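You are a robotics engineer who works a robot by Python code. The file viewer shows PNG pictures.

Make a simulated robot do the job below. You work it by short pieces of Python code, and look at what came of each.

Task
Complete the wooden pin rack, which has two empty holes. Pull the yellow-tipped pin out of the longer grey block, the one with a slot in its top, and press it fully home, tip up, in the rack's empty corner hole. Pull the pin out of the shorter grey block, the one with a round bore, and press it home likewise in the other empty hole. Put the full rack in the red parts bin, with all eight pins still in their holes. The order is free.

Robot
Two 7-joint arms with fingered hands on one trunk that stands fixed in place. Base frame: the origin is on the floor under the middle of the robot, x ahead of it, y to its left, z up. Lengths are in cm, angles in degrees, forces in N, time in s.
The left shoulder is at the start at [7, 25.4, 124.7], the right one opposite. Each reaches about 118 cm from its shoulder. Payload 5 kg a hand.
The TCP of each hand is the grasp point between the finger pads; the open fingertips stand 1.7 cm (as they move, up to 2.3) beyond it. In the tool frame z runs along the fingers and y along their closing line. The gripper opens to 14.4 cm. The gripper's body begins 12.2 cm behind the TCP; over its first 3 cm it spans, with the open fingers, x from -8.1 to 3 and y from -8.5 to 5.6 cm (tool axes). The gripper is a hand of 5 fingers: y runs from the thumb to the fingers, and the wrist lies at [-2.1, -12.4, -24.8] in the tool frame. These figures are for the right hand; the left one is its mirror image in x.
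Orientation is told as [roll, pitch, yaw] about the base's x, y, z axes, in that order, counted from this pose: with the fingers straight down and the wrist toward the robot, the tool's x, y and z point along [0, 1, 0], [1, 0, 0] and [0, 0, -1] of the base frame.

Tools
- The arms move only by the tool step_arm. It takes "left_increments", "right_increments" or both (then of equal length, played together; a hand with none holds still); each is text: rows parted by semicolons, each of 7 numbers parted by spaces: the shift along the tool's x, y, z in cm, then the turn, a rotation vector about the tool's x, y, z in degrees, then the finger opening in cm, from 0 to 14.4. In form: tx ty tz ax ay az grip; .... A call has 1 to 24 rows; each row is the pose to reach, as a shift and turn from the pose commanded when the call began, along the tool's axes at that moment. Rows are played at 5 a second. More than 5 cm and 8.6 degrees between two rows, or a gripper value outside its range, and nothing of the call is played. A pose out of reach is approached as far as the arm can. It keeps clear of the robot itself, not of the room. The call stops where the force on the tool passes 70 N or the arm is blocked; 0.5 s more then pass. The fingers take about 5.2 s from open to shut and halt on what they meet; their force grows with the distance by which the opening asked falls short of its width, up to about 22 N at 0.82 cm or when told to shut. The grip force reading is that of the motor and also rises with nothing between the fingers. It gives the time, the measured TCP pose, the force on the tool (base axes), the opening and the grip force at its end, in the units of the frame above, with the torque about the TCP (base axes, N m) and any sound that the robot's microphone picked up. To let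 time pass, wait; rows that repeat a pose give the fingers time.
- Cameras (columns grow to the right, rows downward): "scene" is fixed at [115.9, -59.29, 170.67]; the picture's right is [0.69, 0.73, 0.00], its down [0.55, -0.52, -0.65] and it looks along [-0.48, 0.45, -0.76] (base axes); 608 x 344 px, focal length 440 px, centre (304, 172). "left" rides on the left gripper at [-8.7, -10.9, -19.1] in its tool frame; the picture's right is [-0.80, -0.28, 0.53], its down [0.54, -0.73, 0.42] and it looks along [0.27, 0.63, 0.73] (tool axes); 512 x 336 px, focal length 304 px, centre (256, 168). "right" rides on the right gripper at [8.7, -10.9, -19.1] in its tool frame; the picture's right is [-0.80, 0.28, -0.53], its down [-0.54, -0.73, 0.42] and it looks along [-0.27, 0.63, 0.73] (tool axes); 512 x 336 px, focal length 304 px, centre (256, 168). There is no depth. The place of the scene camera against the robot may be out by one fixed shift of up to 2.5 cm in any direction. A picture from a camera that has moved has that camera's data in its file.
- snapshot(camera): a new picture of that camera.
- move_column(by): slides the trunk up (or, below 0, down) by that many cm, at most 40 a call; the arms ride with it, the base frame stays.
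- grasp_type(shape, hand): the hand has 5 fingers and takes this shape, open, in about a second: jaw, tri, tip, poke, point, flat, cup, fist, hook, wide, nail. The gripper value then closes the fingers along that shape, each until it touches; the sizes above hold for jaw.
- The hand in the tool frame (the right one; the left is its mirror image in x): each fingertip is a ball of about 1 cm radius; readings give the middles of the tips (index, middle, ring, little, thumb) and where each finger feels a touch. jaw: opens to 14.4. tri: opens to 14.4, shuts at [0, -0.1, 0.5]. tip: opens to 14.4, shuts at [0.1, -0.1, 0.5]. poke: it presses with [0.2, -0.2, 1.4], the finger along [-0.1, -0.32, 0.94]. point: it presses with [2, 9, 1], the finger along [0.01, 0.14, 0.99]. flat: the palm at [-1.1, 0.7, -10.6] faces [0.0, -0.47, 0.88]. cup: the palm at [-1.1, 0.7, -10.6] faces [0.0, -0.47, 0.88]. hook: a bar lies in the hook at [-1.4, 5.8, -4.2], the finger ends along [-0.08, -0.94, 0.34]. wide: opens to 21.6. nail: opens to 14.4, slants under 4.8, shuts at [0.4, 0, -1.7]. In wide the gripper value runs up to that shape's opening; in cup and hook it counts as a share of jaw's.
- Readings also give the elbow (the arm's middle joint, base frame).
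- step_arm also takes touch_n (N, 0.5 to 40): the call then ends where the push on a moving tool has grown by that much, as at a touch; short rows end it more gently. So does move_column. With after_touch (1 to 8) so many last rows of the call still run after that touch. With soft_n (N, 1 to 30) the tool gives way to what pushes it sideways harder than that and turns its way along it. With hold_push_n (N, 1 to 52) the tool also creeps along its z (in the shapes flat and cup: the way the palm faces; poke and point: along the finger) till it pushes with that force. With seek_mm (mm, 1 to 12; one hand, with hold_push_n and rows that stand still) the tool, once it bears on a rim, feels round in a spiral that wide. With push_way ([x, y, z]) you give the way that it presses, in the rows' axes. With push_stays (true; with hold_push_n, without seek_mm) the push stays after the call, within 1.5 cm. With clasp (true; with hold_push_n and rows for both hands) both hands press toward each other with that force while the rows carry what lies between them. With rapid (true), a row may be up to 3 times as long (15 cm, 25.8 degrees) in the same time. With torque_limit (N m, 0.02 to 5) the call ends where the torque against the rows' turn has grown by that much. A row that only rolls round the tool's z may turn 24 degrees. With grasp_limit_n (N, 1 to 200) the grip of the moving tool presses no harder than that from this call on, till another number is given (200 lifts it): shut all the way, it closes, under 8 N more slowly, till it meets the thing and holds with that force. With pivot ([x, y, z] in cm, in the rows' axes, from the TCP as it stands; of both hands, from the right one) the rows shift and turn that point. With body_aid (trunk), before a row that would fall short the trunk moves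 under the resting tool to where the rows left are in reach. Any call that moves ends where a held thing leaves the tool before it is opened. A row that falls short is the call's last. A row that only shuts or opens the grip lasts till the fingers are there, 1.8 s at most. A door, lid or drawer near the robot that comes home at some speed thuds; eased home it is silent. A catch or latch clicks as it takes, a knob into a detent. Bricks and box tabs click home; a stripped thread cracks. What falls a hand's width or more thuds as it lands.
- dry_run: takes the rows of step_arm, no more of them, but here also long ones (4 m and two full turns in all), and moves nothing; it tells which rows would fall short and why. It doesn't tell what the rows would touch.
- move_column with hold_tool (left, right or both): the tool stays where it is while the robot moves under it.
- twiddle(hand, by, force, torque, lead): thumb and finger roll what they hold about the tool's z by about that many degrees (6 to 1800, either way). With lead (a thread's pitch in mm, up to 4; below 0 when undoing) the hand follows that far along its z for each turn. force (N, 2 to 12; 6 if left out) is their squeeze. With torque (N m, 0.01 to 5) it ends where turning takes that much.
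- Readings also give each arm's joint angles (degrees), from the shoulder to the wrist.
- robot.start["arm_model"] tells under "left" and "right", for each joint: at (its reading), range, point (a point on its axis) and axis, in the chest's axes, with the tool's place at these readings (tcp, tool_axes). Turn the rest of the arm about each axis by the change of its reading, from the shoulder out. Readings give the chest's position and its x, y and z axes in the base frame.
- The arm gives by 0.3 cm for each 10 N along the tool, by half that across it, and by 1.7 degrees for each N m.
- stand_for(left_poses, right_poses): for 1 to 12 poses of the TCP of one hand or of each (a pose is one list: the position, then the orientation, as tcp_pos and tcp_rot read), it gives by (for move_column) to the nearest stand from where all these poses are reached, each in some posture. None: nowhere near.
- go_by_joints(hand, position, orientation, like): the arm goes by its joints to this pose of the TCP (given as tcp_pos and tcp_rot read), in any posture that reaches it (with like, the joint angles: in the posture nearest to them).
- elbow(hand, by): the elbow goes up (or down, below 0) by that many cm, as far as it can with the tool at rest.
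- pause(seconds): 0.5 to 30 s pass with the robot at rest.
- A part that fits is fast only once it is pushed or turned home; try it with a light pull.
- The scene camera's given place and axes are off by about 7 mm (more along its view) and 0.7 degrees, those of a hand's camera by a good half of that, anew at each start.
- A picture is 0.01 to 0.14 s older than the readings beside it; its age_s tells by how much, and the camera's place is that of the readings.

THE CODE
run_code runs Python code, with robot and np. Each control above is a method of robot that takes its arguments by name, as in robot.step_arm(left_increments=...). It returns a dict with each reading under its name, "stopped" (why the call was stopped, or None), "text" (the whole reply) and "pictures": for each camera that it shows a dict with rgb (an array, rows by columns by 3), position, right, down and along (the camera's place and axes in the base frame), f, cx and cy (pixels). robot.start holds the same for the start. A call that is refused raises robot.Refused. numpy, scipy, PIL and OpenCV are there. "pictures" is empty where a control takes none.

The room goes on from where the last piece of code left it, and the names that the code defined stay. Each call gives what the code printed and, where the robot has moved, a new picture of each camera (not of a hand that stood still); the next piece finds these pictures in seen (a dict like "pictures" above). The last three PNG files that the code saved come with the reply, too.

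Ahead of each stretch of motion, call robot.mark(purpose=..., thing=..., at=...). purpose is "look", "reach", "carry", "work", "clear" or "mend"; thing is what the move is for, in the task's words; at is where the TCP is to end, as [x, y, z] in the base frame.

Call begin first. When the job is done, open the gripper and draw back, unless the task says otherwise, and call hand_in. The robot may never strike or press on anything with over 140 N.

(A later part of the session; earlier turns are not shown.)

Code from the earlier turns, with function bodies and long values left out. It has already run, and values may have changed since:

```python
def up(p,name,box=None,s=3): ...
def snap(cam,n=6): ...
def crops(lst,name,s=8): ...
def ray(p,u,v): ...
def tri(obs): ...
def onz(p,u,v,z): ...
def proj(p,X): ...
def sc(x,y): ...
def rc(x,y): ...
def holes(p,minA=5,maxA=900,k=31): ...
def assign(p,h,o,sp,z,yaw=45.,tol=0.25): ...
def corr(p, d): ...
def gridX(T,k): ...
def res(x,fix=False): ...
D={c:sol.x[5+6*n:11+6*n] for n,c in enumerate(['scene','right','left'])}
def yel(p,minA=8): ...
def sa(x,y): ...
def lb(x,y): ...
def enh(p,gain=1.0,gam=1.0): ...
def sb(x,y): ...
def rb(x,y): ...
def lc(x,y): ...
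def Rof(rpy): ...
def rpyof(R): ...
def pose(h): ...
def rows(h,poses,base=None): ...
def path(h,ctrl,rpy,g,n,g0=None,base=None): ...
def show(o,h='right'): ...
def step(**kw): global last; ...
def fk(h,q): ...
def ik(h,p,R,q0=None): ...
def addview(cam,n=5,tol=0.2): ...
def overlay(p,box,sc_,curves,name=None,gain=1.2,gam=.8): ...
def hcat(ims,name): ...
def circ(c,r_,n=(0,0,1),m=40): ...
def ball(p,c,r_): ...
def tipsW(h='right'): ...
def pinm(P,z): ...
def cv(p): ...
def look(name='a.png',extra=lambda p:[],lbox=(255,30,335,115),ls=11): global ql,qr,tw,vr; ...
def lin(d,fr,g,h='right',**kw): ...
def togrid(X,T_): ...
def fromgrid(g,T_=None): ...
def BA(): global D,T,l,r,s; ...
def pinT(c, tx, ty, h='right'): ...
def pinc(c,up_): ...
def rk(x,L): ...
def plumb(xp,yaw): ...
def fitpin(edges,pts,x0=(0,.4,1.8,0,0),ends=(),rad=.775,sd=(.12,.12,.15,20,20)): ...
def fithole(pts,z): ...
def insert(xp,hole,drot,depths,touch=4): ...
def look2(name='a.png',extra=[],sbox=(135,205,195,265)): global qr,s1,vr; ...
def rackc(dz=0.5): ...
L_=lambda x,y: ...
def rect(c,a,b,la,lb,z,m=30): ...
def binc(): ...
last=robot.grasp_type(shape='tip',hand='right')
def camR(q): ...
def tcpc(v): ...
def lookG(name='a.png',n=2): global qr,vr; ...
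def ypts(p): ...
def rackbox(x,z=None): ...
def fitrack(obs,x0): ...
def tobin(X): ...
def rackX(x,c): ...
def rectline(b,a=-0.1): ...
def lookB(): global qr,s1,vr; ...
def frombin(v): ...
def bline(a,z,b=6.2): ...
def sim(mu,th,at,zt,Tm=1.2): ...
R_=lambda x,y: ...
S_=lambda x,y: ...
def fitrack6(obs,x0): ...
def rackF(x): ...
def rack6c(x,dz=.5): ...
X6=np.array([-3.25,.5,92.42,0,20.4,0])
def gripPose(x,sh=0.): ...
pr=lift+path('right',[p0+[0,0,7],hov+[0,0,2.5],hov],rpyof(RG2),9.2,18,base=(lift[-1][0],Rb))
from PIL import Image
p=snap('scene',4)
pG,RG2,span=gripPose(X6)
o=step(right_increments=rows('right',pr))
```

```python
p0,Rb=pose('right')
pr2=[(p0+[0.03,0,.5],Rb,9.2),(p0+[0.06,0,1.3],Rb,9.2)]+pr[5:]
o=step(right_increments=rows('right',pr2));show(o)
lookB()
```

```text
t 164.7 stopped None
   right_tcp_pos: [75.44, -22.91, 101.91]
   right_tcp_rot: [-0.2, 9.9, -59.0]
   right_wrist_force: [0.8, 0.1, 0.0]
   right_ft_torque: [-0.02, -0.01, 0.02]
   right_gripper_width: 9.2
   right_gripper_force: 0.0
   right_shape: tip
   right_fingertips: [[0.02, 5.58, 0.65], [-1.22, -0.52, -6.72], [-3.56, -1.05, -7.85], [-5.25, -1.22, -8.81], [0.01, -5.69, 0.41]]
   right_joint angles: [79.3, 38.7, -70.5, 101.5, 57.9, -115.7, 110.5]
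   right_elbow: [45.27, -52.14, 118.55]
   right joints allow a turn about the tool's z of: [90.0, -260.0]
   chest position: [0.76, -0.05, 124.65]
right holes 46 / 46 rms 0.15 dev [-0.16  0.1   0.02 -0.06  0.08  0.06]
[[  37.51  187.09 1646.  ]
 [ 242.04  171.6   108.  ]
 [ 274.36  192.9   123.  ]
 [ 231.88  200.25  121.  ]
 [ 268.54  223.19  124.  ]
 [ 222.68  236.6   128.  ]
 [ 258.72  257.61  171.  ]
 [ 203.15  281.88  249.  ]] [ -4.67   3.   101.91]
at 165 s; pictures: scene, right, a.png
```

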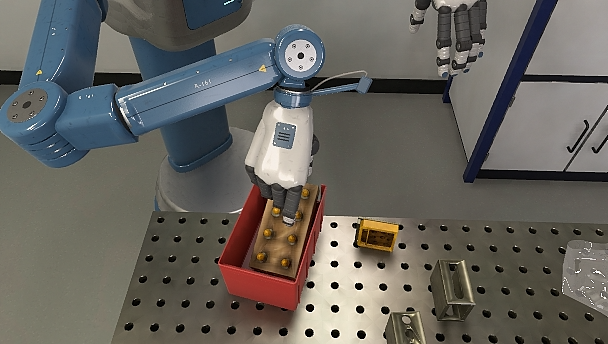

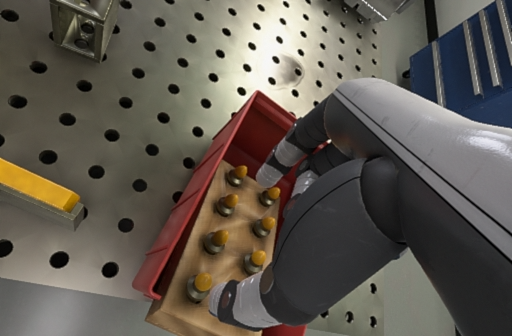

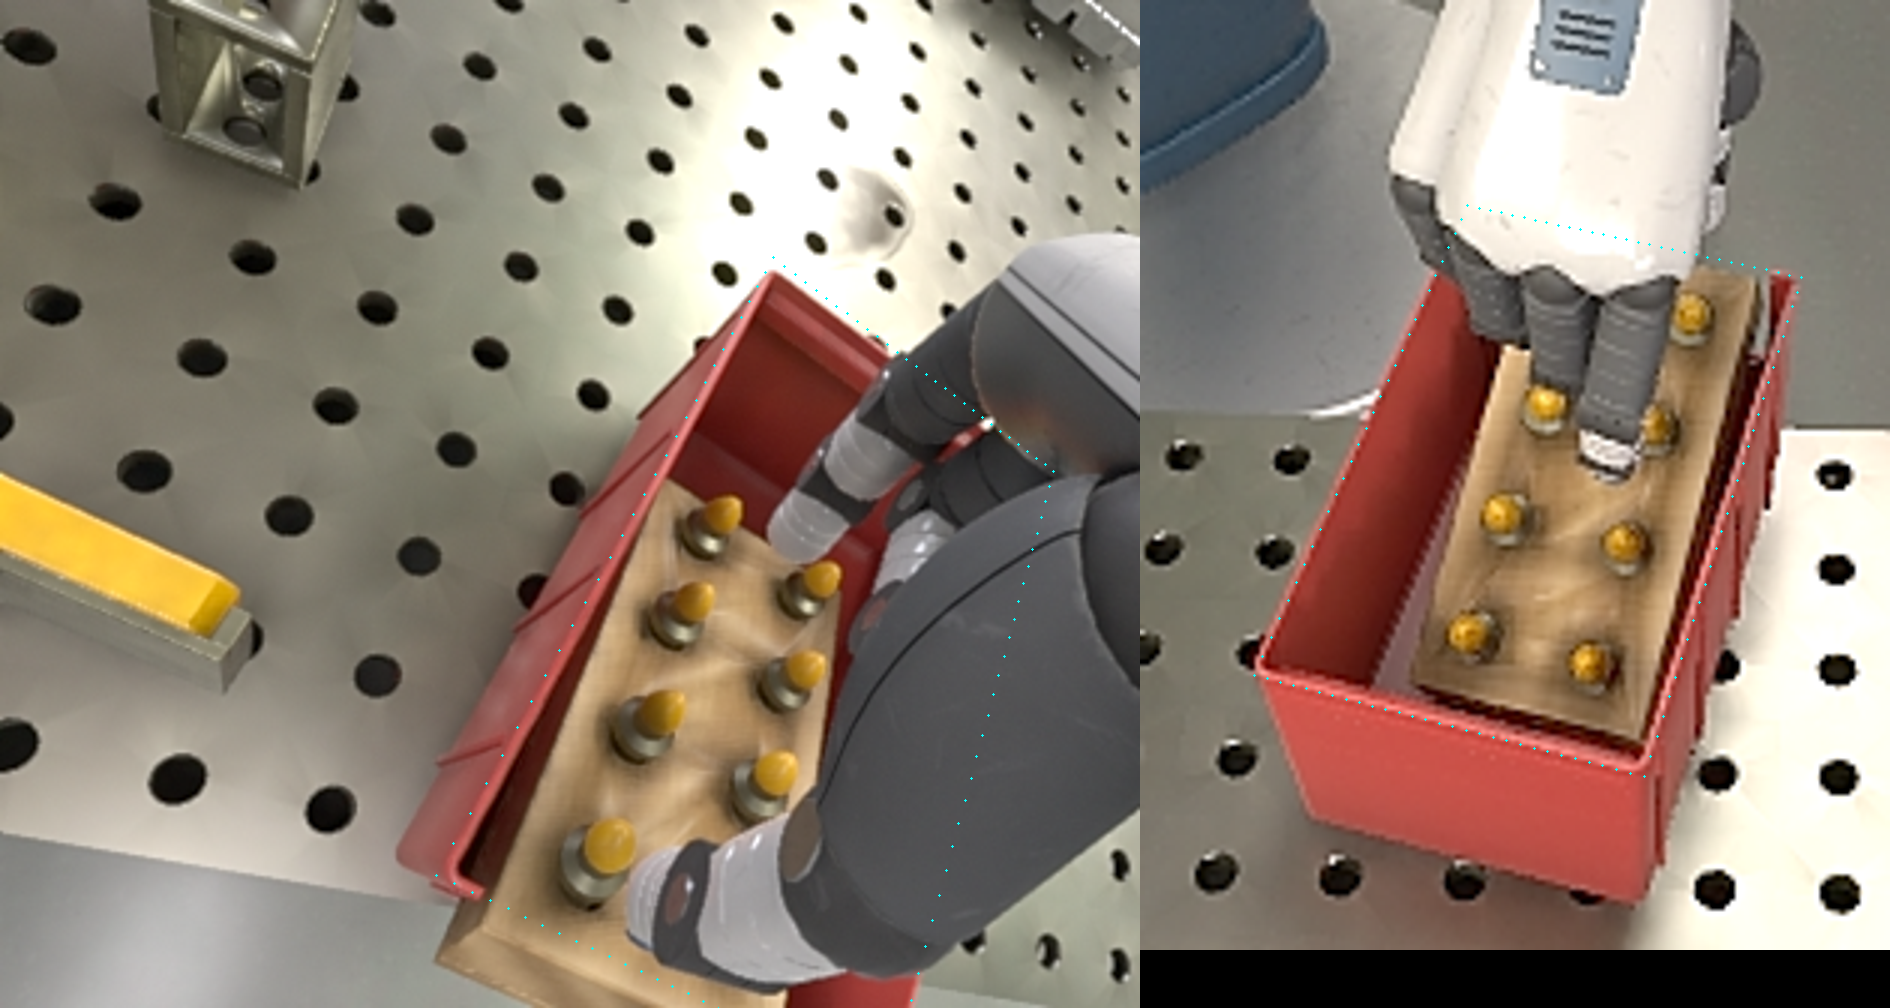

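```python
vr=addview('right',n=8);qr=vr['q'];s1=corr(snap('scene',8),D['scene'])
vH=vr
hcat([overlay(qr,(120,80,320,336),5,[],gain=1.5),overlay(qr,(120,80,320,336),5,binc()+rack6c(X6),gain=1.5)],'a.png')
print(X6, tcpc(vr))
```

```text
right holes 47 / 47 rms 0.15 dev [-0.16  0.1   0.02 -0.07  0.08  0.06]
[-3.25  0.5  92.42  0.   20.4   0.  ] (array([ 75.52, -22.77, 101.78]), array([[ 0.86,  0.51, -0.09],
       [ 0.52, -0.84,  0.15],
       [-0.  , -0.17, -0.99]]))
at 165 s; pictures: a.png
```

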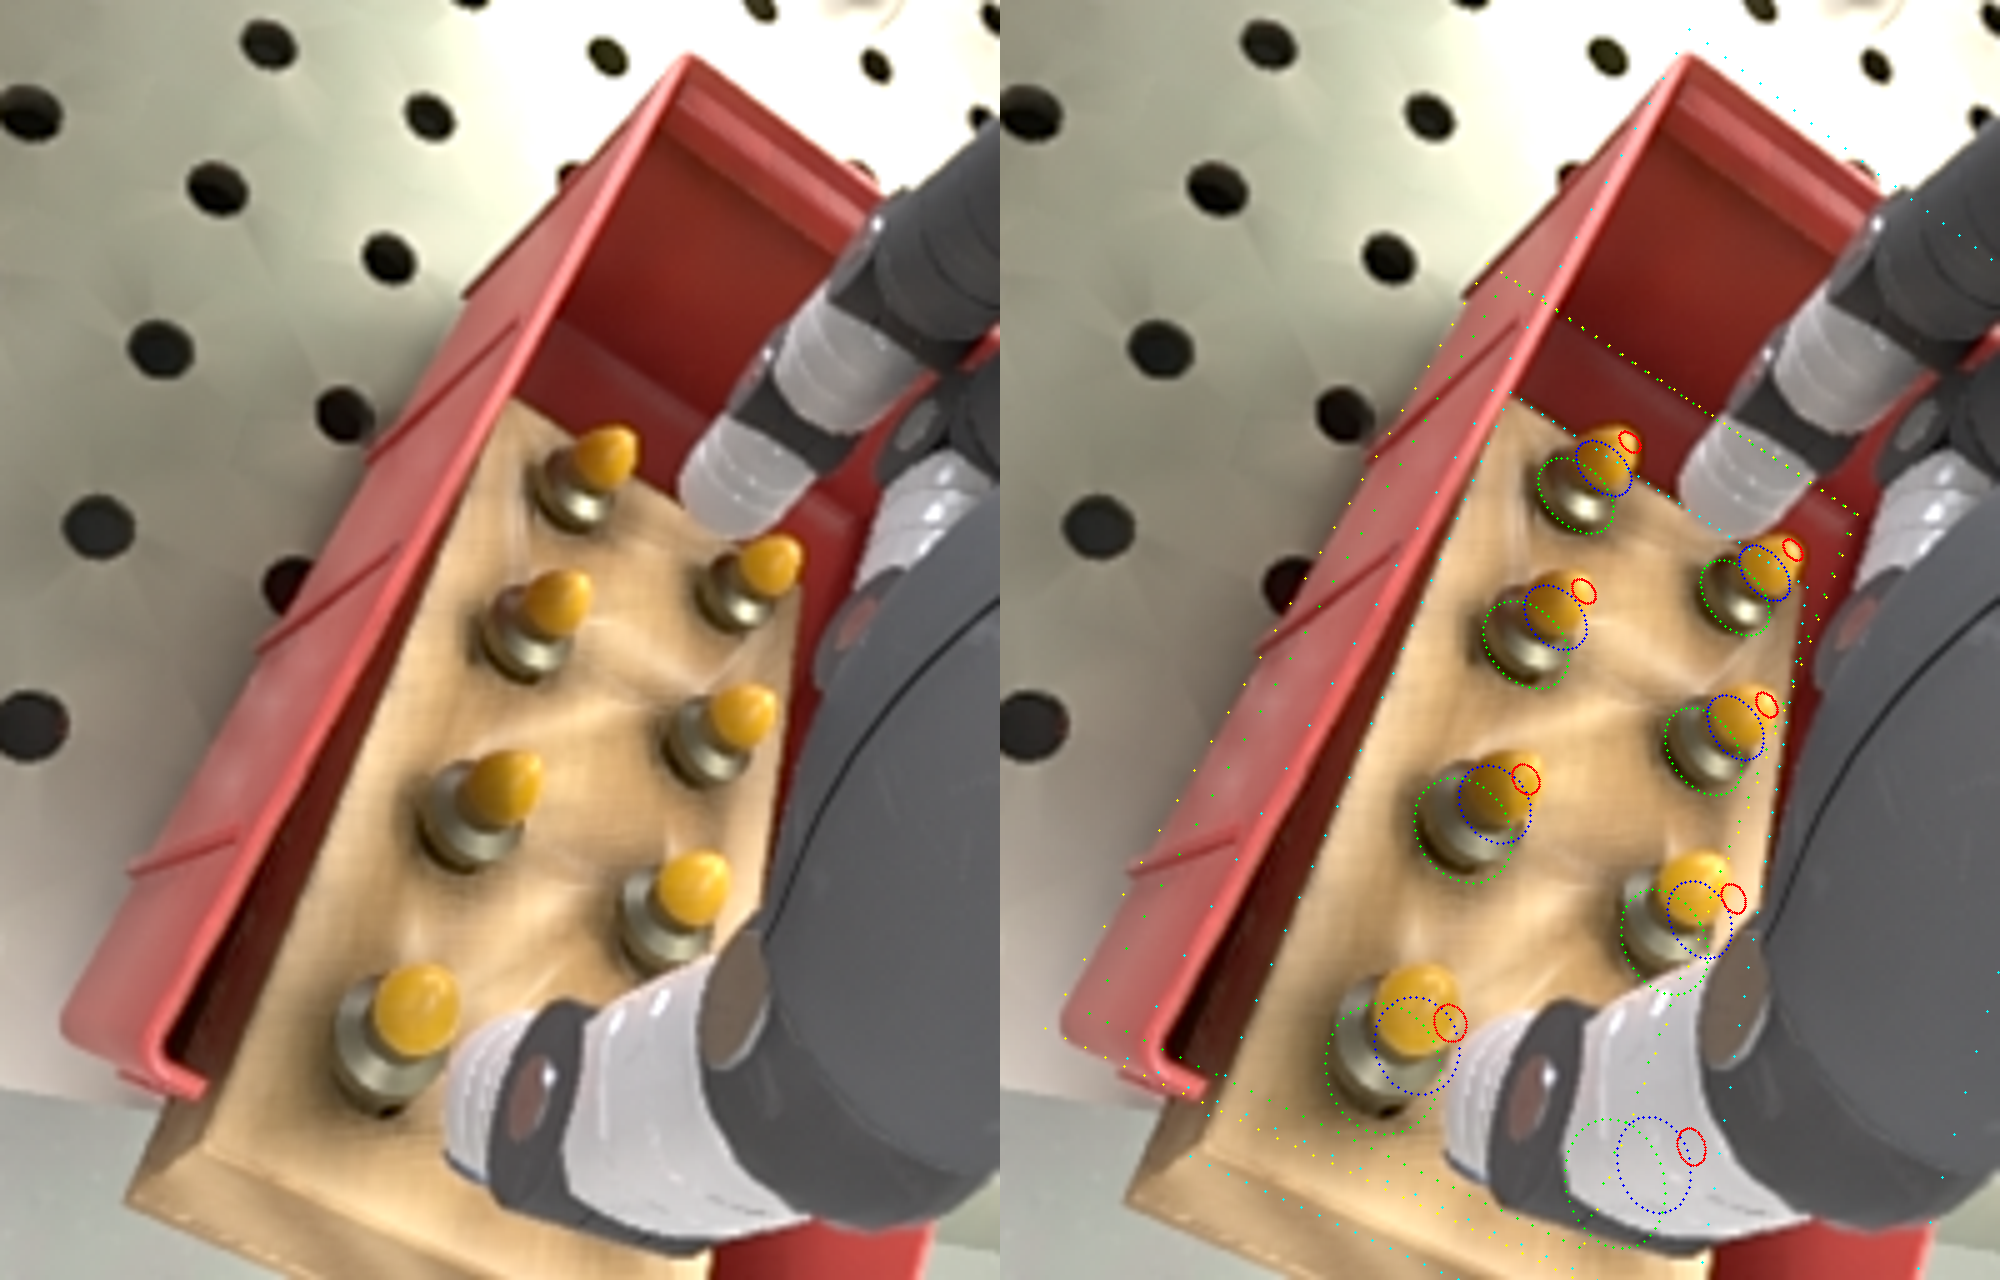

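```python
xx=np.r_[X6,9.95,4.95,3.35]
for c in [(-1,1,0),(-1,1,1),(1,1,0),(1,-1,0),(-1,-1,0)]:
    print(c,(proj(qr,rackX(xx,c))-[120,80])*5,(proj(s1,rackX(xx,c))-[195,130])*5+[1140,0], tobin(rackX(xx,c)))
print([ (j['at'],j['range']) for j in robot.start['arm_model']['right']['joints']] if 'joints' in robot.start['arm_model']['right'] else robot.start['arm_model']['right'].keys())
# back corner of rim
print('rim corner',tobin(tri([(qr,120+688/5,80+54/5),(s1,195+(1648-1140)/5,130+772/5)])) if True else '')
```

```text
(-1, 1, 0) [ 190.98 1156.92] [1760.45  278.08] [-12.58   5.45  95.89]
(-1, 1, 1) [ 117.79 1208.36] [1765.05  303.03] [-13.74   5.45  92.75]
(1, 1, 0) [510.1  392.76] [1640.22  736.82] [ 6.08  5.45 88.95]
(1, -1, 0) [807.7  587.54] [1407.    676.99] [ 6.08 -4.45 88.95]
(-1, -1, 0) [ 684.1  1383.08] [1540.82  230.55] [-12.58  -4.45  95.89]
dict_keys(['at', 'range', 'point', 'axis', 'slides', 'tcp', 'tool_axes'])
Traceback (most recent call last):
  File "code74", line 6, in <module>
    print('rim corner',tobin(tri([(qr,120+688/5,80+54/5),(s1,195+(1648-1140)/5,130+772/5)])) if True else '')
                       ~~~~~^^^^^^^^^^^^^^^^^^^^^^^^^^^^^^^^^^^^^^^^^^^^^^^^^^^^^^^^^^^^^^^^
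  File "code60", line 3, in tobin
    def tobin(X):return (np.asarray(X)-np.r_[binC[:2],0])@Bm
                         ~~~~~~~~~~^^^
ValueError: setting an array element with a sequence. The requested array has an inhomogeneous shape after 1 dimensions. The detected shape was (2,) + inhomogeneous part.
at 165 s; pictures: none, as the robot has not moved
```

```python
print(robot.start['arm_model']['right']['range'])
r_=tri([(qr,120+688/5,80+54/5),(s1,195+(1648-1140)/5,130+772/5)]);print(tobin(r_[0]),r_[1])
r_=tri([(qr,120+205/5,80+1088/5),(s1,195+(1772-1140)/5,130+275/5)]);print('front post',tobin(r_[0]),r_[1])
U=lambda u,v:(qr,120+u/5,80+v/5);S=lambda u,v:(s1,195+(u-1140)/5,130+v/5)
obs=[(*U(200,1150),(-1,1,0)),(*U(123,1200),(-1,1,1)),(*U(510,396),(1,1,0)),(*U(805,585),(1,-1,0)),(*S(1758,280),(-1,1,0)),(*S(1641,738),(1,1,0)),(*S(1411,678),(1,-1,0))]
X7=fitrack6(obs,np.array(X6))
hcat([overlay(s1,(215,170,335,320),7,[],gain=1.4),overlay(s1,(215,170,335,320),7,binc()[:1]+rack6c(X7),gain=1.4)],'a.png')
for z in [85.7]:
    for uv in [(560,320),(720,418),(850,510)]:
        print('floor/back wall',tobin(onz(*U(*uv),z)))
```

```text
[[-66.0, 170.0], [-23.0, 147.0], [-147.0, 147.0], [2.0, 144.0], [-164.0, 164.0], [-115.0, 115.0], [-172.0, 172.0]]
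[11.39  7.27 97.26] [0.15, 0.15]
front post [-11.66   6.13  97.42] [0.02, 0.02]
[-3.15  0.49 92.4   0.28 21.18  0.05] [-0.17 -0.27  0.05  0.62 -0.2  -0.72 -0.04  0.41  0.21 -0.27 -0.19  0.3  -0.78  0.45]
floor/back wall [10.79  4.55 85.7 ]
floor/back wall [11.1  -1.23 85.7 ]
floor/back wall [10.99 -6.41 85.7 ]
at 165 s; pictures: a.png
```

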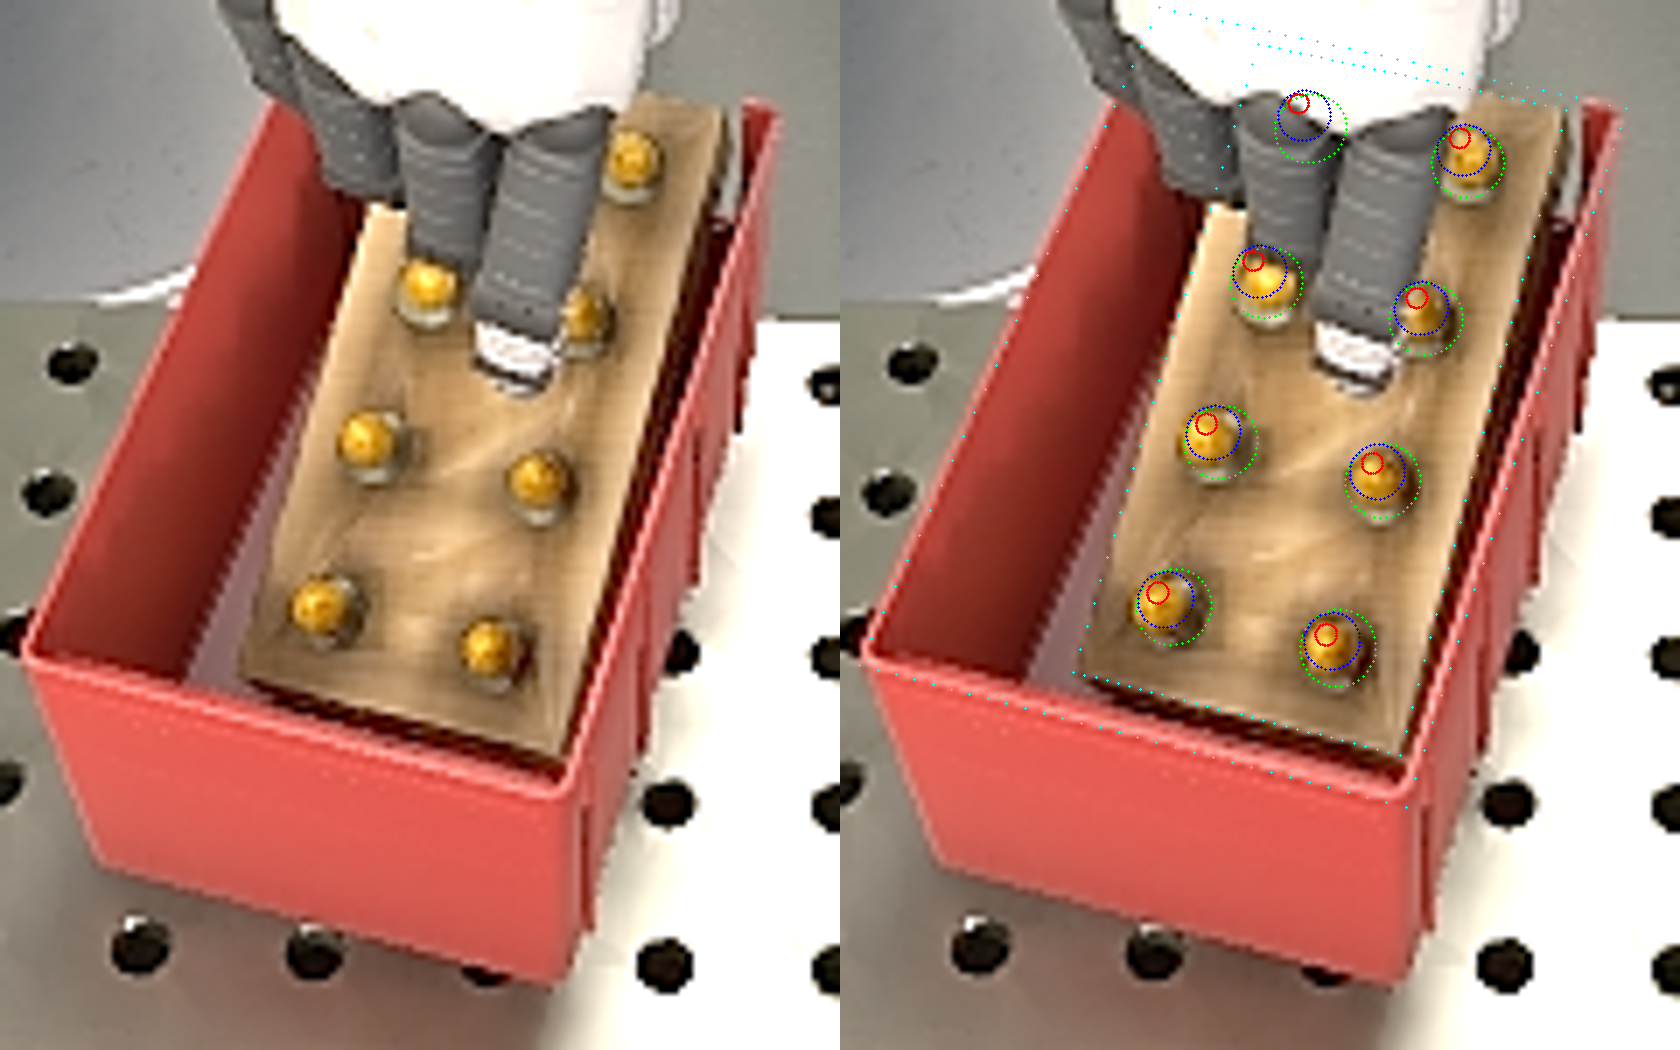

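```python
last=robot.grasp_type(shape='tri',hand='right');show(last)
pG,RG2,span=gripPose(X7);print(pG,rpyof(RG2),span,tobin(pG))
c7,R7=rackF(X7)
def rackAt(th,afb,b=.49):
    # pose from tilt and far-bottom edge position
    t=np.radians(th);zf=85.68
    return np.array([afb-9.95*np.cos(t)+3.35*np.sin(t),b,zf+9.95*np.sin(t)+3.35*np.cos(t),0,th,0])
ps=[(pG+R7[:,2]*3,RG2,14.4),(pG,RG2,14.4)]
for th,af in [(21.5,6),(19,9.7),(12,10.1),(6,10.4)]:
    p_,R_,_=gripPose(rackAt(th,af));ps.append((p_,R_,14.4));print(tobin(p_),rpyof(R_))
print(robot.dry_run(right_increments=rows('right',ps))['text'])
```

```text
t 165.6 stopped None
   right_tcp_pos: [75.45, -22.92, 101.91]
   right_tcp_rot: [-0.2, 9.9, -59.0]
   right_wrist_force: [-0.6, 0.0, 0.1]
   right_ft_torque: [0.0, 0.02, 0.0]
   right_gripper_width: 13.23
   right_gripper_force: 0.1
   right_shape: tri
   right_fingertips: [[1.23, 7.97, 0.47], [-1.29, 7.31, 0.63], [-3.56, -1.05, -7.85], [-5.25, -1.22, -8.81], [0.03, -8.32, 0.27]]
   right_joint angles: [79.3, 38.7, -70.4, 101.5, 57.9, -115.7, 110.5]
   right_elbow: [45.23, -52.33, 118.55]
   chest position: [0.75, -0.06, 124.65]
[ 74.83 -21.95  94.55] [  0.29  10.64 -58.64] 15.215206209578627 [-5.81  2.98 94.55]
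[-4.68  2.99 94.6 ] [  0.    10.95 -58.69]
[-1.36  2.99 94.12] [  0.     8.45 -58.69]
[-1.9   2.99 92.71] [  0.     1.45 -58.69]
[-2.27  2.99 91.42] [ -0.    -4.55 -58.69]
every row is in reach
right fingertips at the last pose, as now bent (base frame): [[82.1, -31.3, 91.5], [80.0, -32.6, 91.4], [72.9, -25.4, 99.1], [71.3, -26.1, 100.0], [72.5, -17.9, 90.4]]
at 166 s; pictures: scene, right
```

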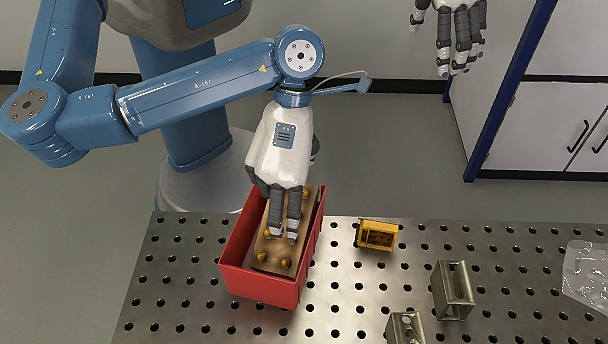

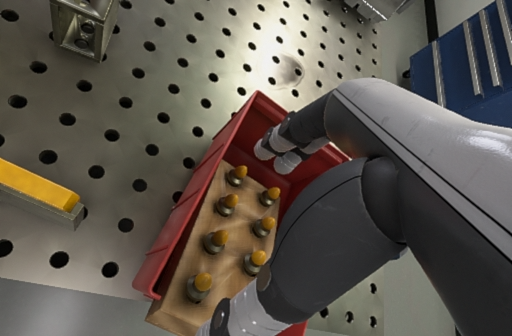

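```python
dT=np.array([.08,.14,-.13])
pGc=pG-dT
RGc=Rof([0.2,10.0,-58.6])
ps=path('right',[pGc+R7[:,2]*4,pGc],rpyof(RGc),14.4,14)
o=step(right_increments=rows('right',ps),touch_n=3);show(o)
lookB()
pc,Rc_=tcpc(vr);print('cam tcp',pc,rpyof(Rc_))
print('tips in rack frame',((pc+np.array(last['right_fingertips'])@Rc_.T)-c7)@R7)
```

```text
t 171.6 stopped None
   right_tcp_pos: [74.79, -22.11, 94.5]
   right_tcp_rot: [0.3, 10.1, -58.3]
   right_wrist_force: [-0.1, -0.4, -0.9]
   right_ft_torque: [0.01, 0.0, 0.0]
   right_gripper_width: 13.58
   right_gripper_force: 0.1
   right_shape: tri
   right_fingertips: [[1.19, 8.2, 0.46], [-1.24, 8.16, 0.52], [-3.56, -1.05, -7.85], [-5.25, -1.22, -8.81], [0.03, -8.32, 0.27]]
   right_joint angles: [86.3, 40.6, -88.9, 102.8, 63.0, -102.3, 118.3]
   right_elbow: [44.5, -53.04, 122.31]
   right joints allow a turn about the tool's z of: [70.0, -260.0]
   chest position: [0.76, -0.02, 124.67]
right holes 36 / 37 rms 0.2 dev [-0.19  0.08 -0.16 -0.08  0.09 -0.04]
[[314.3  169.54 137.  ]
 [271.98 175.11  71.  ]
 [263.68 214.76 146.  ]
 [244.46 265.88 357.  ]] [-5.69  2.86 94.5 ]
cam tcp [ 74.88 -21.98  94.54] [  0.29  10.13 -58.41]
tips in rack frame [[  4.93   3.75   2.15]
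 [  4.92   1.32   2.09]
 [ -5.72  -1.03   8.54]
 [ -6.06  -2.72   9.45]
 [-11.31   2.52  -0.83]]
at 173 s; pictures: scene, right, a.png
```

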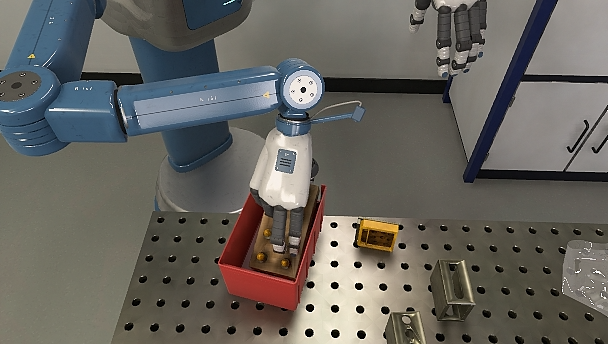

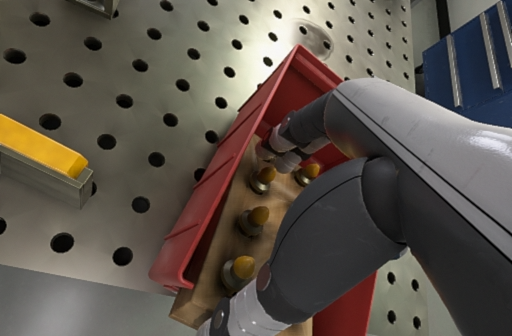

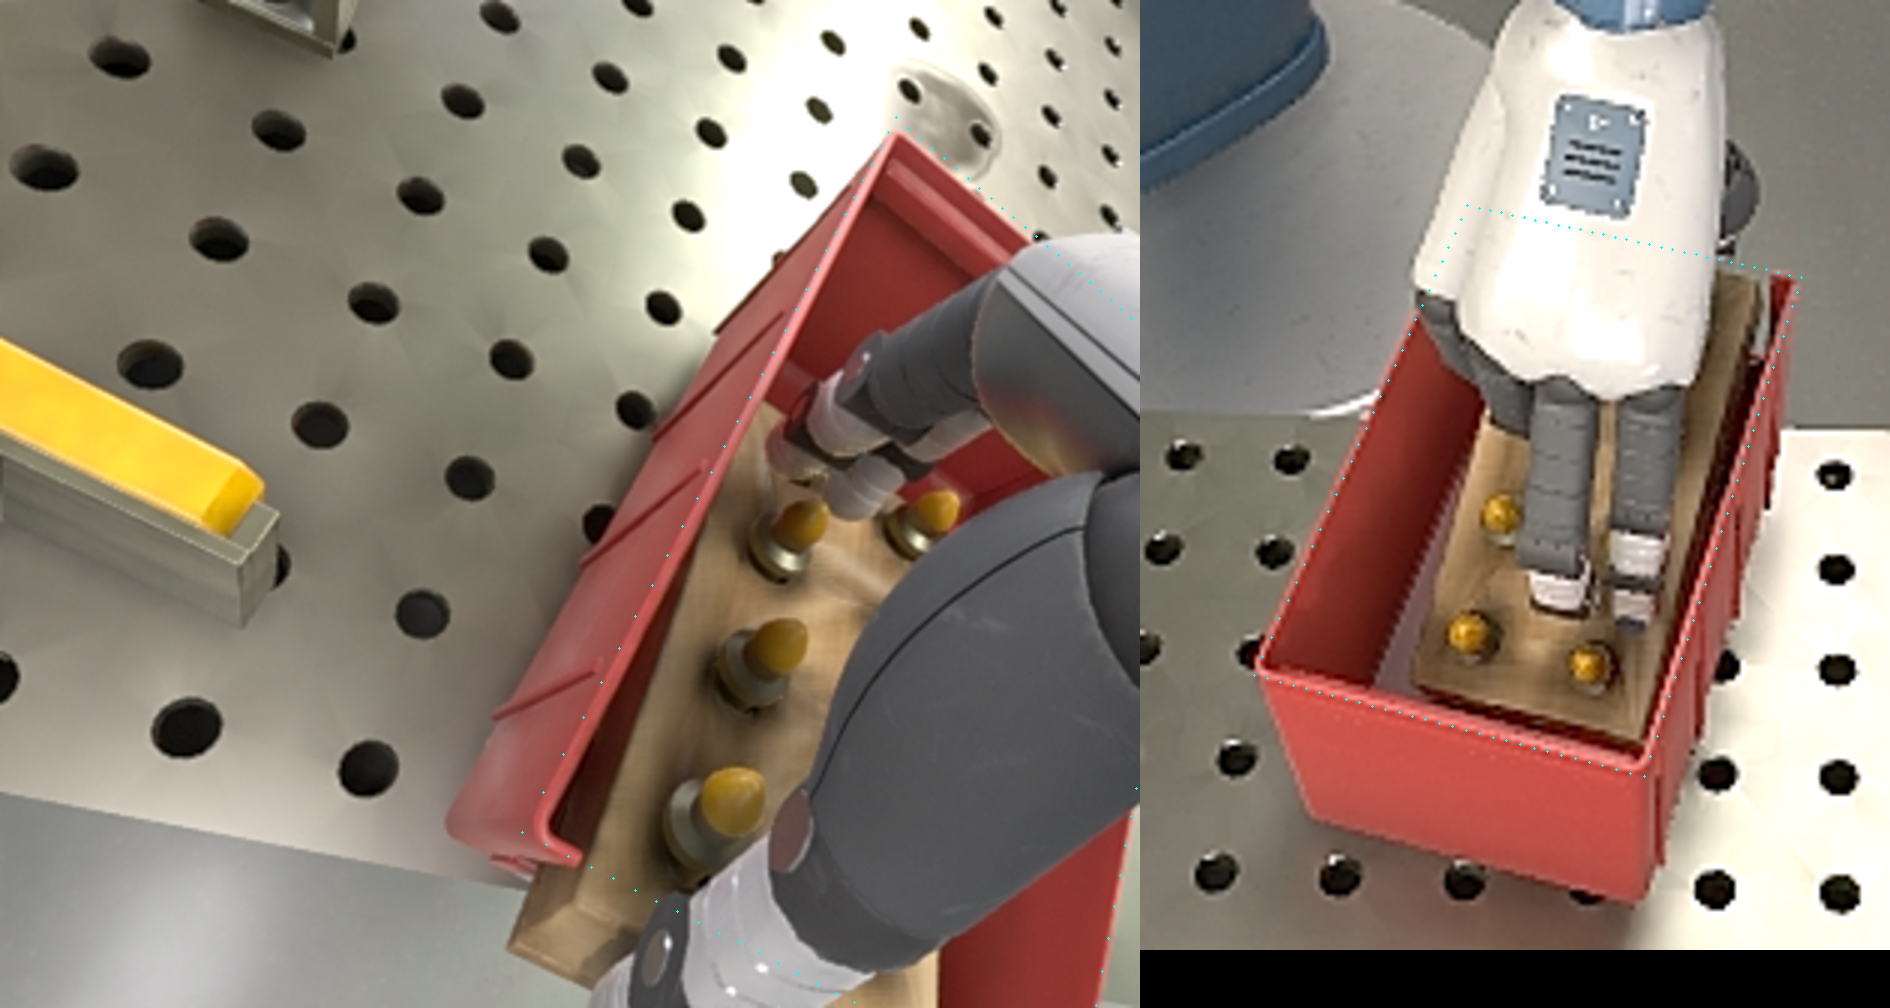

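```python
o=step(right_increments='0 0 0 0 0 0 10.5; 0 0 0 0 0 0 10.5; 0 0 0 0 0 0 10.5',grasp_limit_n=16);show(o)
lookB()
pc,Rc_=tcpc(vr);print('cam tcp',pc,rpyof(Rc_))
print('tips in rack frame',((pc+np.array(last['right_fingertips'])@Rc_.T)-c7)@R7)
```

```text
t 180.8 stopped None
   right_tcp_pos: [74.8, -22.11, 94.6]
   right_tcp_rot: [0.5, 9.7, -58.5]
   right_wrist_force: [-0.6, 1.4, 0.9]
   right_mean force: [-0.56, 1.52, 0.58]
   right_ft_torque: [-0.09, -0.14, 0.03]
   right_gripper_width: 11.87
   right_gripper_force: 16.3
   right_shape: tri
   right_fingertips: [[1.27, 6.22, 0.6], [-1.35, 7.23, 0.55], [-3.58, -0.59, -9.26], [-5.29, -0.81, -9.96], [-0.03, -6.8, 0.41]]
   right_touch: [[0.63, 6.44, 1.01], [-0.88, 6.76, 0.45], -, -, [0.02, -5.86, 0.68]]
   right_joint angles: [86.3, 40.6, -88.9, 103.0, 62.7, -102.4, 118.5]
   right_elbow: [44.64, -53.29, 122.31]
   right joints allow a turn about the tool's z of: [70.0, -260.0]
   chest position: [0.75, 0.0, 124.67]
right holes 38 / 39 rms 0.18 dev [-0.2   0.06 -0.15 -0.08  0.07 -0.11]
[[318.22 162.16 105.  ]
 [276.62 171.3   51.  ]
 [269.1  203.62  91.  ]
 [254.72 253.73 258.  ]] [-5.68  2.87 94.6 ]
cam tcp [ 74.87 -21.86  94.57] [  0.41   9.88 -58.32]
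tips in rack frame [[ 2.9   3.88  1.66]
 [ 3.89  1.27  1.9 ]
 [-5.68 -1.02  9.99]
 [-6.03 -2.73 10.63]
 [-9.9   2.51 -0.71]]
at 182 s; pictures: scene, right, a.png
```

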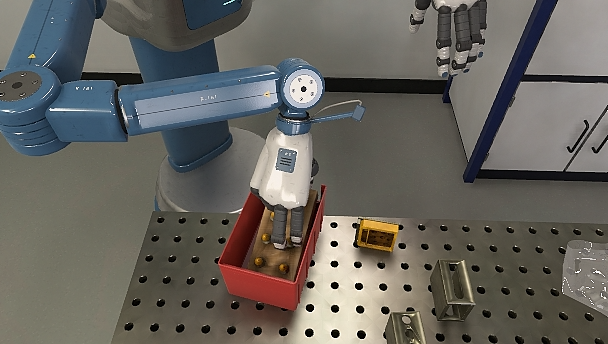

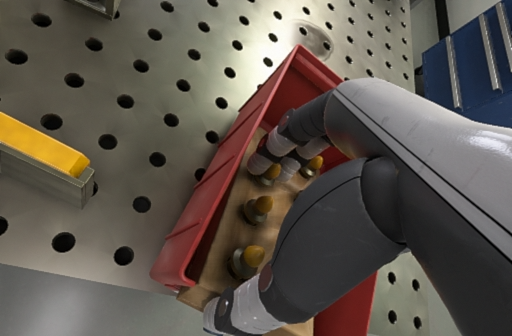

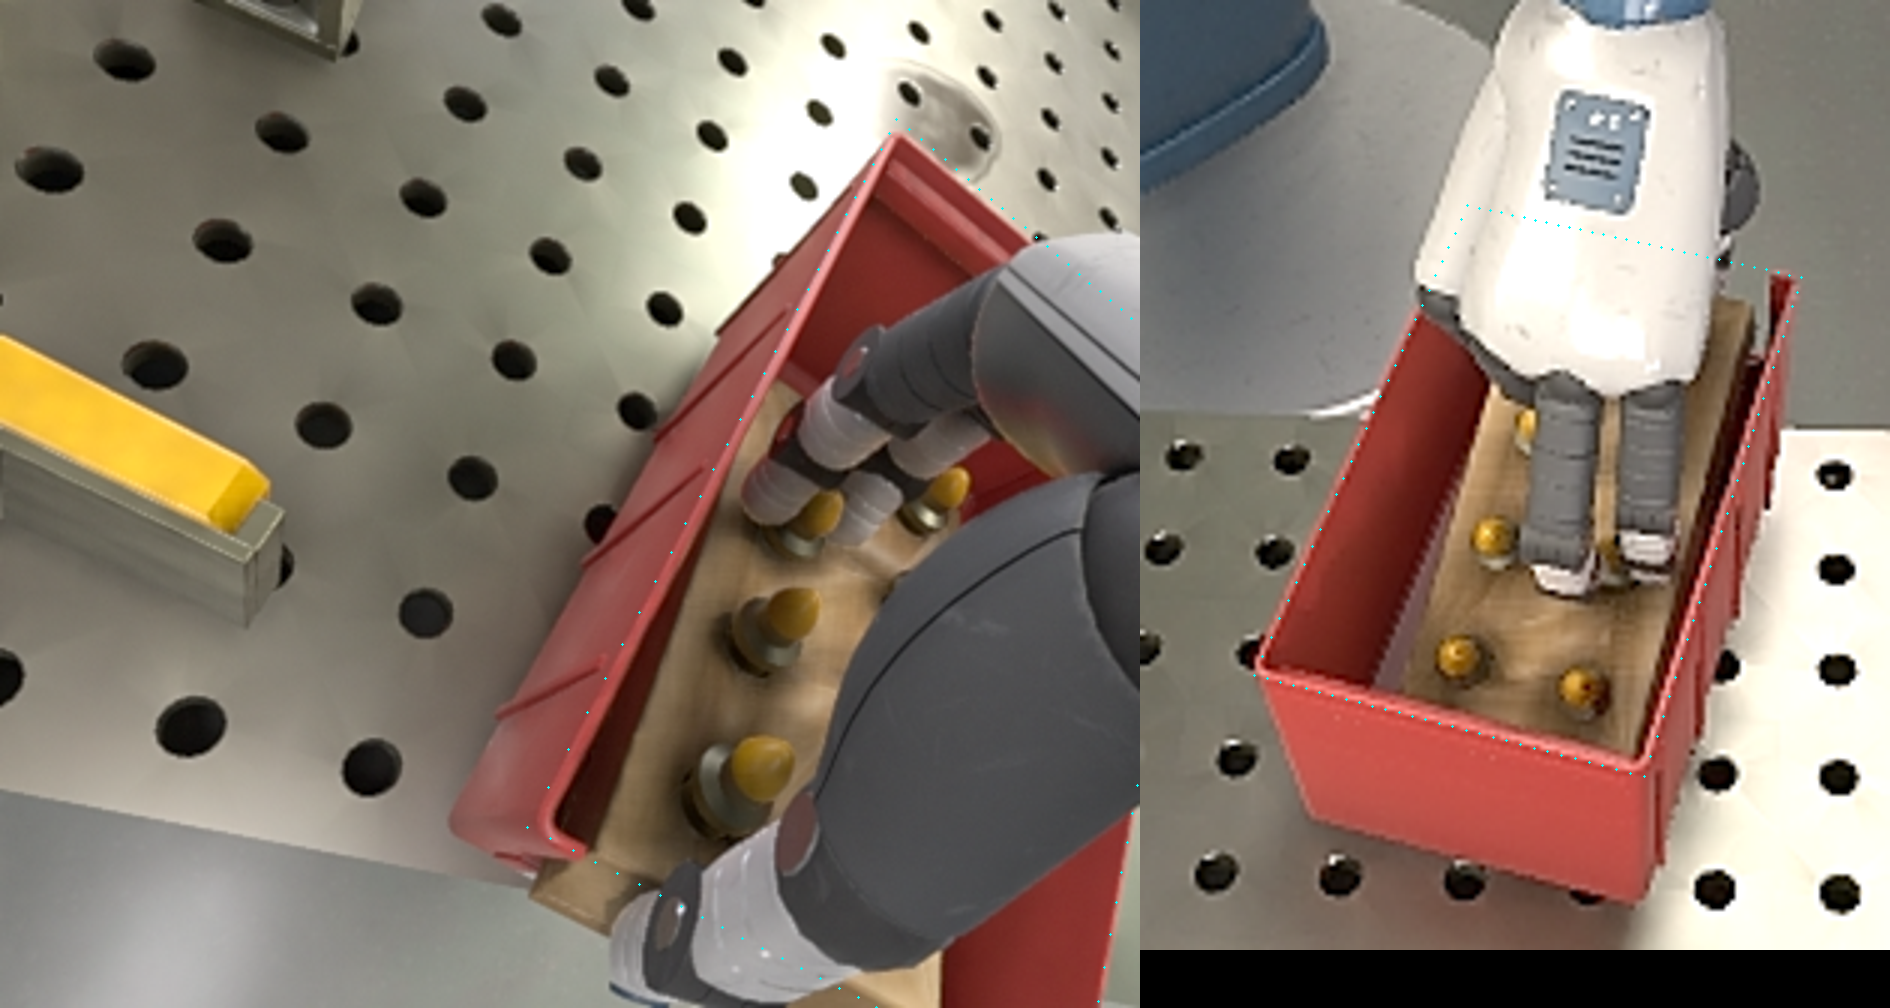

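```python
vr=addview('right',n=5);qr=vr['q'];s1=corr(snap('scene',5),D['scene'])
X8=rackAt(19.9,6.15)
hcat([overlay(qr,(150,100,350,336),5,rack6c(X8)[:1],gain=1.7),overlay(s1,(215,170,335,320),7,rack6c(X8)[:1],gain=1.4)],'a.png')
last=robot.snapshot(camera='right');show(last)
```

```text
right holes 38 / 38 rms 0.18 dev [-0.21 -0.11 -0.07 -0.03  0.07  0.  ]
Traceback (most recent call last):
  File "code79", line 4, in <module>
    last=robot.snapshot(camera='right');show(last)
                                        ~~~~^^^^^^
  File "code10", line 27, in show
    print('t',o['time_s'],'stopped',o['stopped'])
              ~^^^^^^^^^^
KeyError: 'time_s'
at 188 s; pictures: a.png
```

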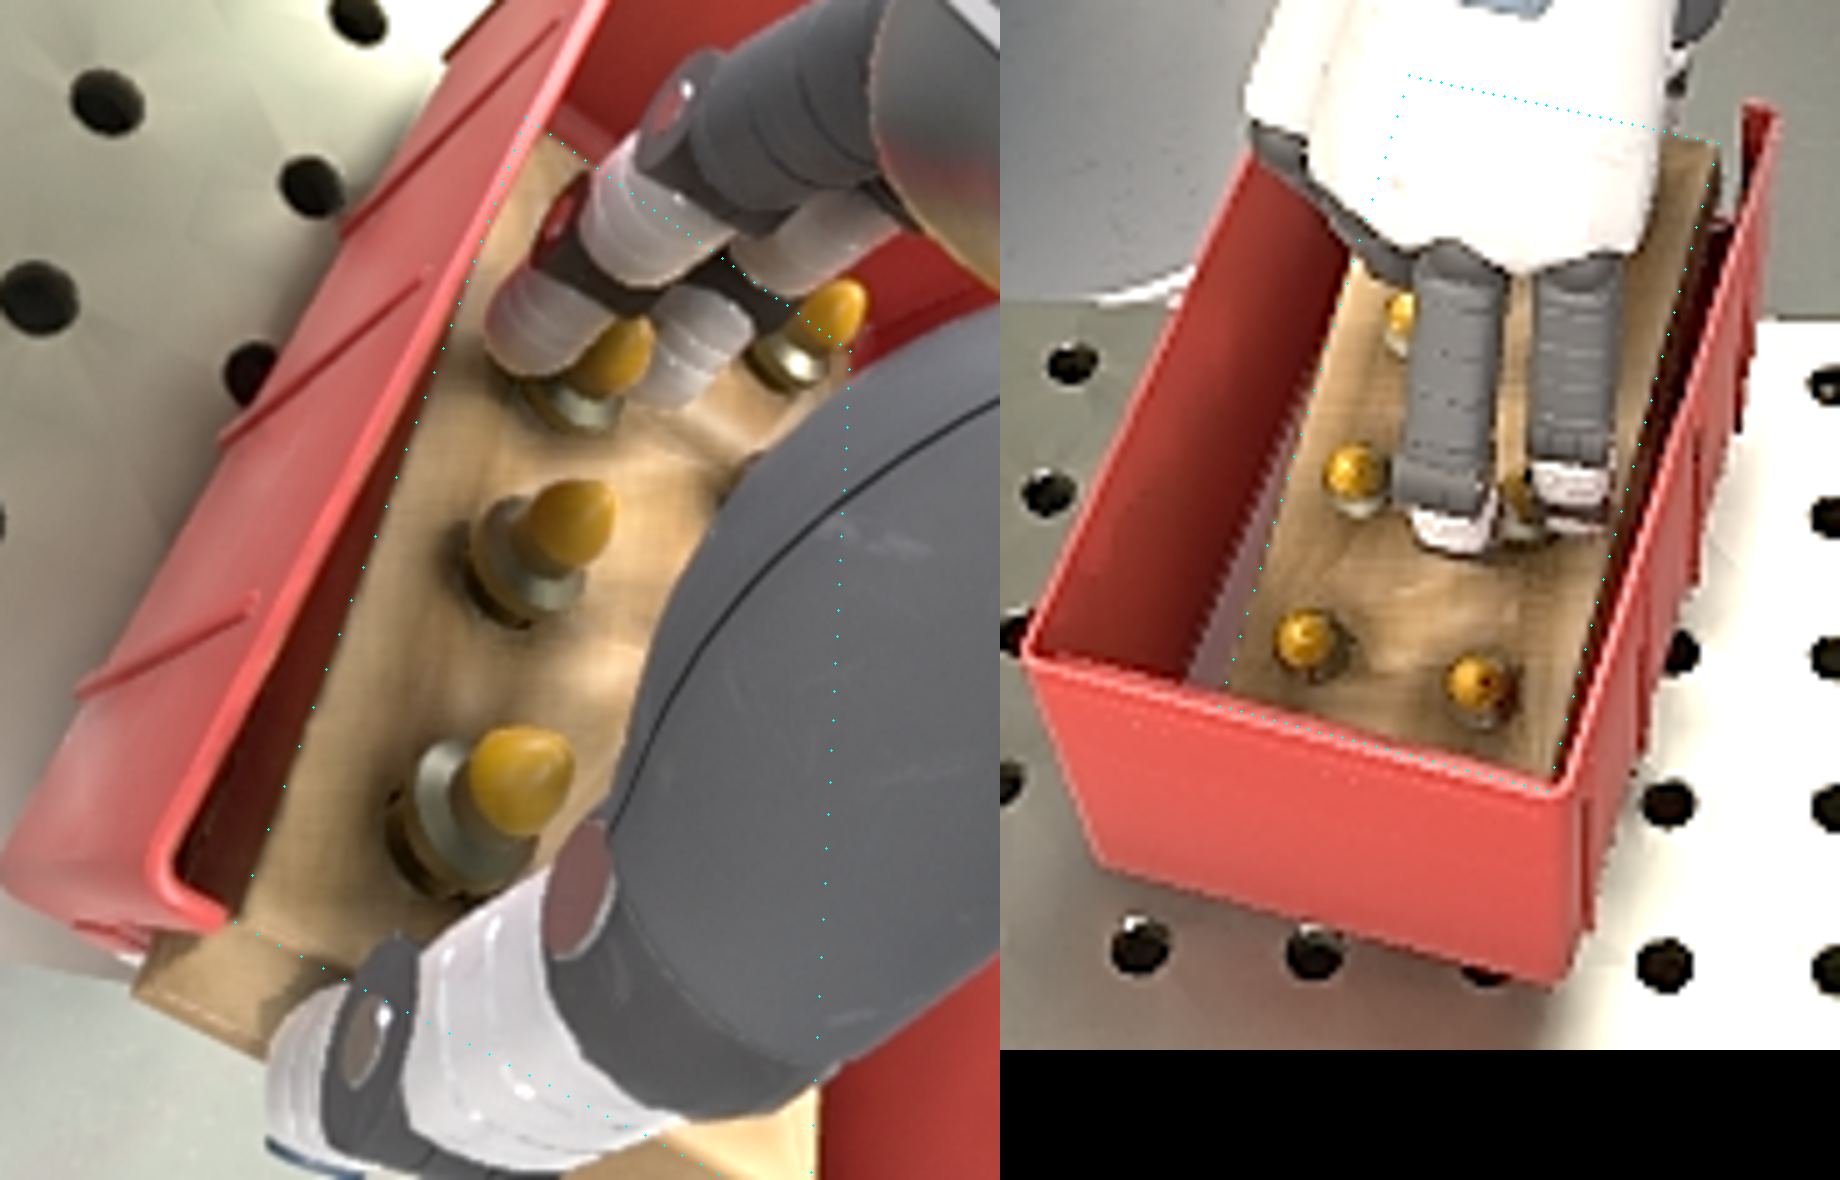

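```python
last=o
X8=rackAt(20.0,6.1);c8,R8=rackF(X8);pH,RH=pose('right')
def handAt(th,af,db=0):
    c,R=rackF(rackAt(th,af,.49+db));M=R@R8.T;return c+M@(pH-c8),M@RH
robot.mark(purpose='carry',thing='wooden pin rack',at=[float(v) for v in handAt(4,10.4)[0]])
ps=[(*handAt(th,af),10.5) for th,af in [(20.3,6.15),(20.6,6.3),(20.8,6.55),(20.9,6.85)]]
o=step(right_increments=rows('right',ps));show(o)
```

```text
t 189.7 stopped None
   right_tcp_pos: [75.33, -22.86, 94.57]
   right_tcp_rot: [0.2, 10.5, -58.3]
   right_wrist_force: [-0.6, 1.5, -4.8]
   right_ft_torque: [0.03, -0.05, 0.03]
   right_gripper_width: 11.87
   right_gripper_force: 16.0
   right_shape: tri
   right_fingertips: [[1.28, 6.28, 0.68], [-1.3, 7.14, 0.58], [-3.52, -0.65, -9.27], [-5.29, -0.75, -10.09], [0.01, -6.71, 0.48]]
   right_touch: [[0.67, 6.58, 1.0], [-0.79, 6.81, 0.53], -, -, [0.13, -5.77, 0.64]]
   right_joint angles: [86.2, 41.2, -88.5, 102.2, 63.2, -101.9, 117.0]
   right_elbow: [44.32, -53.42, 122.21]
   right joints allow a turn about the tool's z of: [70.0, -260.0]
   chest position: [0.8, -0.04, 124.67]
at 190 s; pictures: scene, right
```

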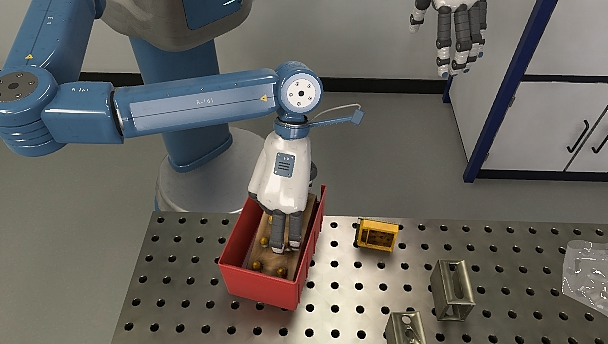

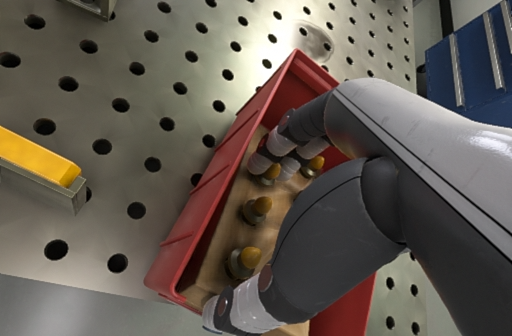

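```python
wp=[(20.8,7.15),(20.6,7.55),(20.3,7.95),(19.9,8.35),(19.4,8.72),(18.7,9.05),(17.8,9.35),(16.7,9.6),(15.5,9.78),(14.3,9.9),(13.2,9.98),(12.4,10.03),(12,10.05)]
ps=[(*handAt(th,af,-.25*(i+1)/len(wp)),10.5) for i,(th,af) in enumerate(wp)]
o=step(right_increments=rows('right',ps),touch_n=3);show(o)
vr=addview('right',n=1);qr=vr['q'];s1=corr(snap('scene',1),D['scene'])
Xn=rackAt(12,10.05,.2)
hcat([overlay(qr,(150,80,350,336),4,rack6c(Xn)[:1]+binc()[:1],gain=1.7),overlay(s1,(215,170,335,320),7,rack6c(Xn)[:1]+binc()[:1],gain=1.4)],'a.png')
```

```text
t 195.0 stopped None
   right_tcp_pos: [76.02, -24.64, 93.13]
   right_tcp_rot: [0.7, 2.3, -58.7]
   right_wrist_force: [-0.9, 0.9, -0.5]
   right_ft_torque: [0.02, -0.01, -0.01]
   right_gripper_width: 10.39
   right_gripper_force: 0.1
   right_shape: tri
   right_fingertips: [[1.19, 6.21, 0.57], [-1.19, 6.19, 0.66], [-3.51, -1.0, -7.96], [-5.11, -1.14, -8.74], [-0.03, -6.36, 0.49]]
   right_joint angles: [85.8, 40.4, -91.8, 103.6, 55.4, -103.9, 119.6]
   right_elbow: [44.89, -52.98, 121.76]
   right joints allow a turn about the tool's z of: [60.0, -270.0]
   chest position: [0.76, -0.02, 124.67]
right holes 34 / 35 rms 0.21 dev [-0.14  0.06 -0.12 -0.08  0.05 -0.03]
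at 195 s; pictures: scene, right, a.png
```

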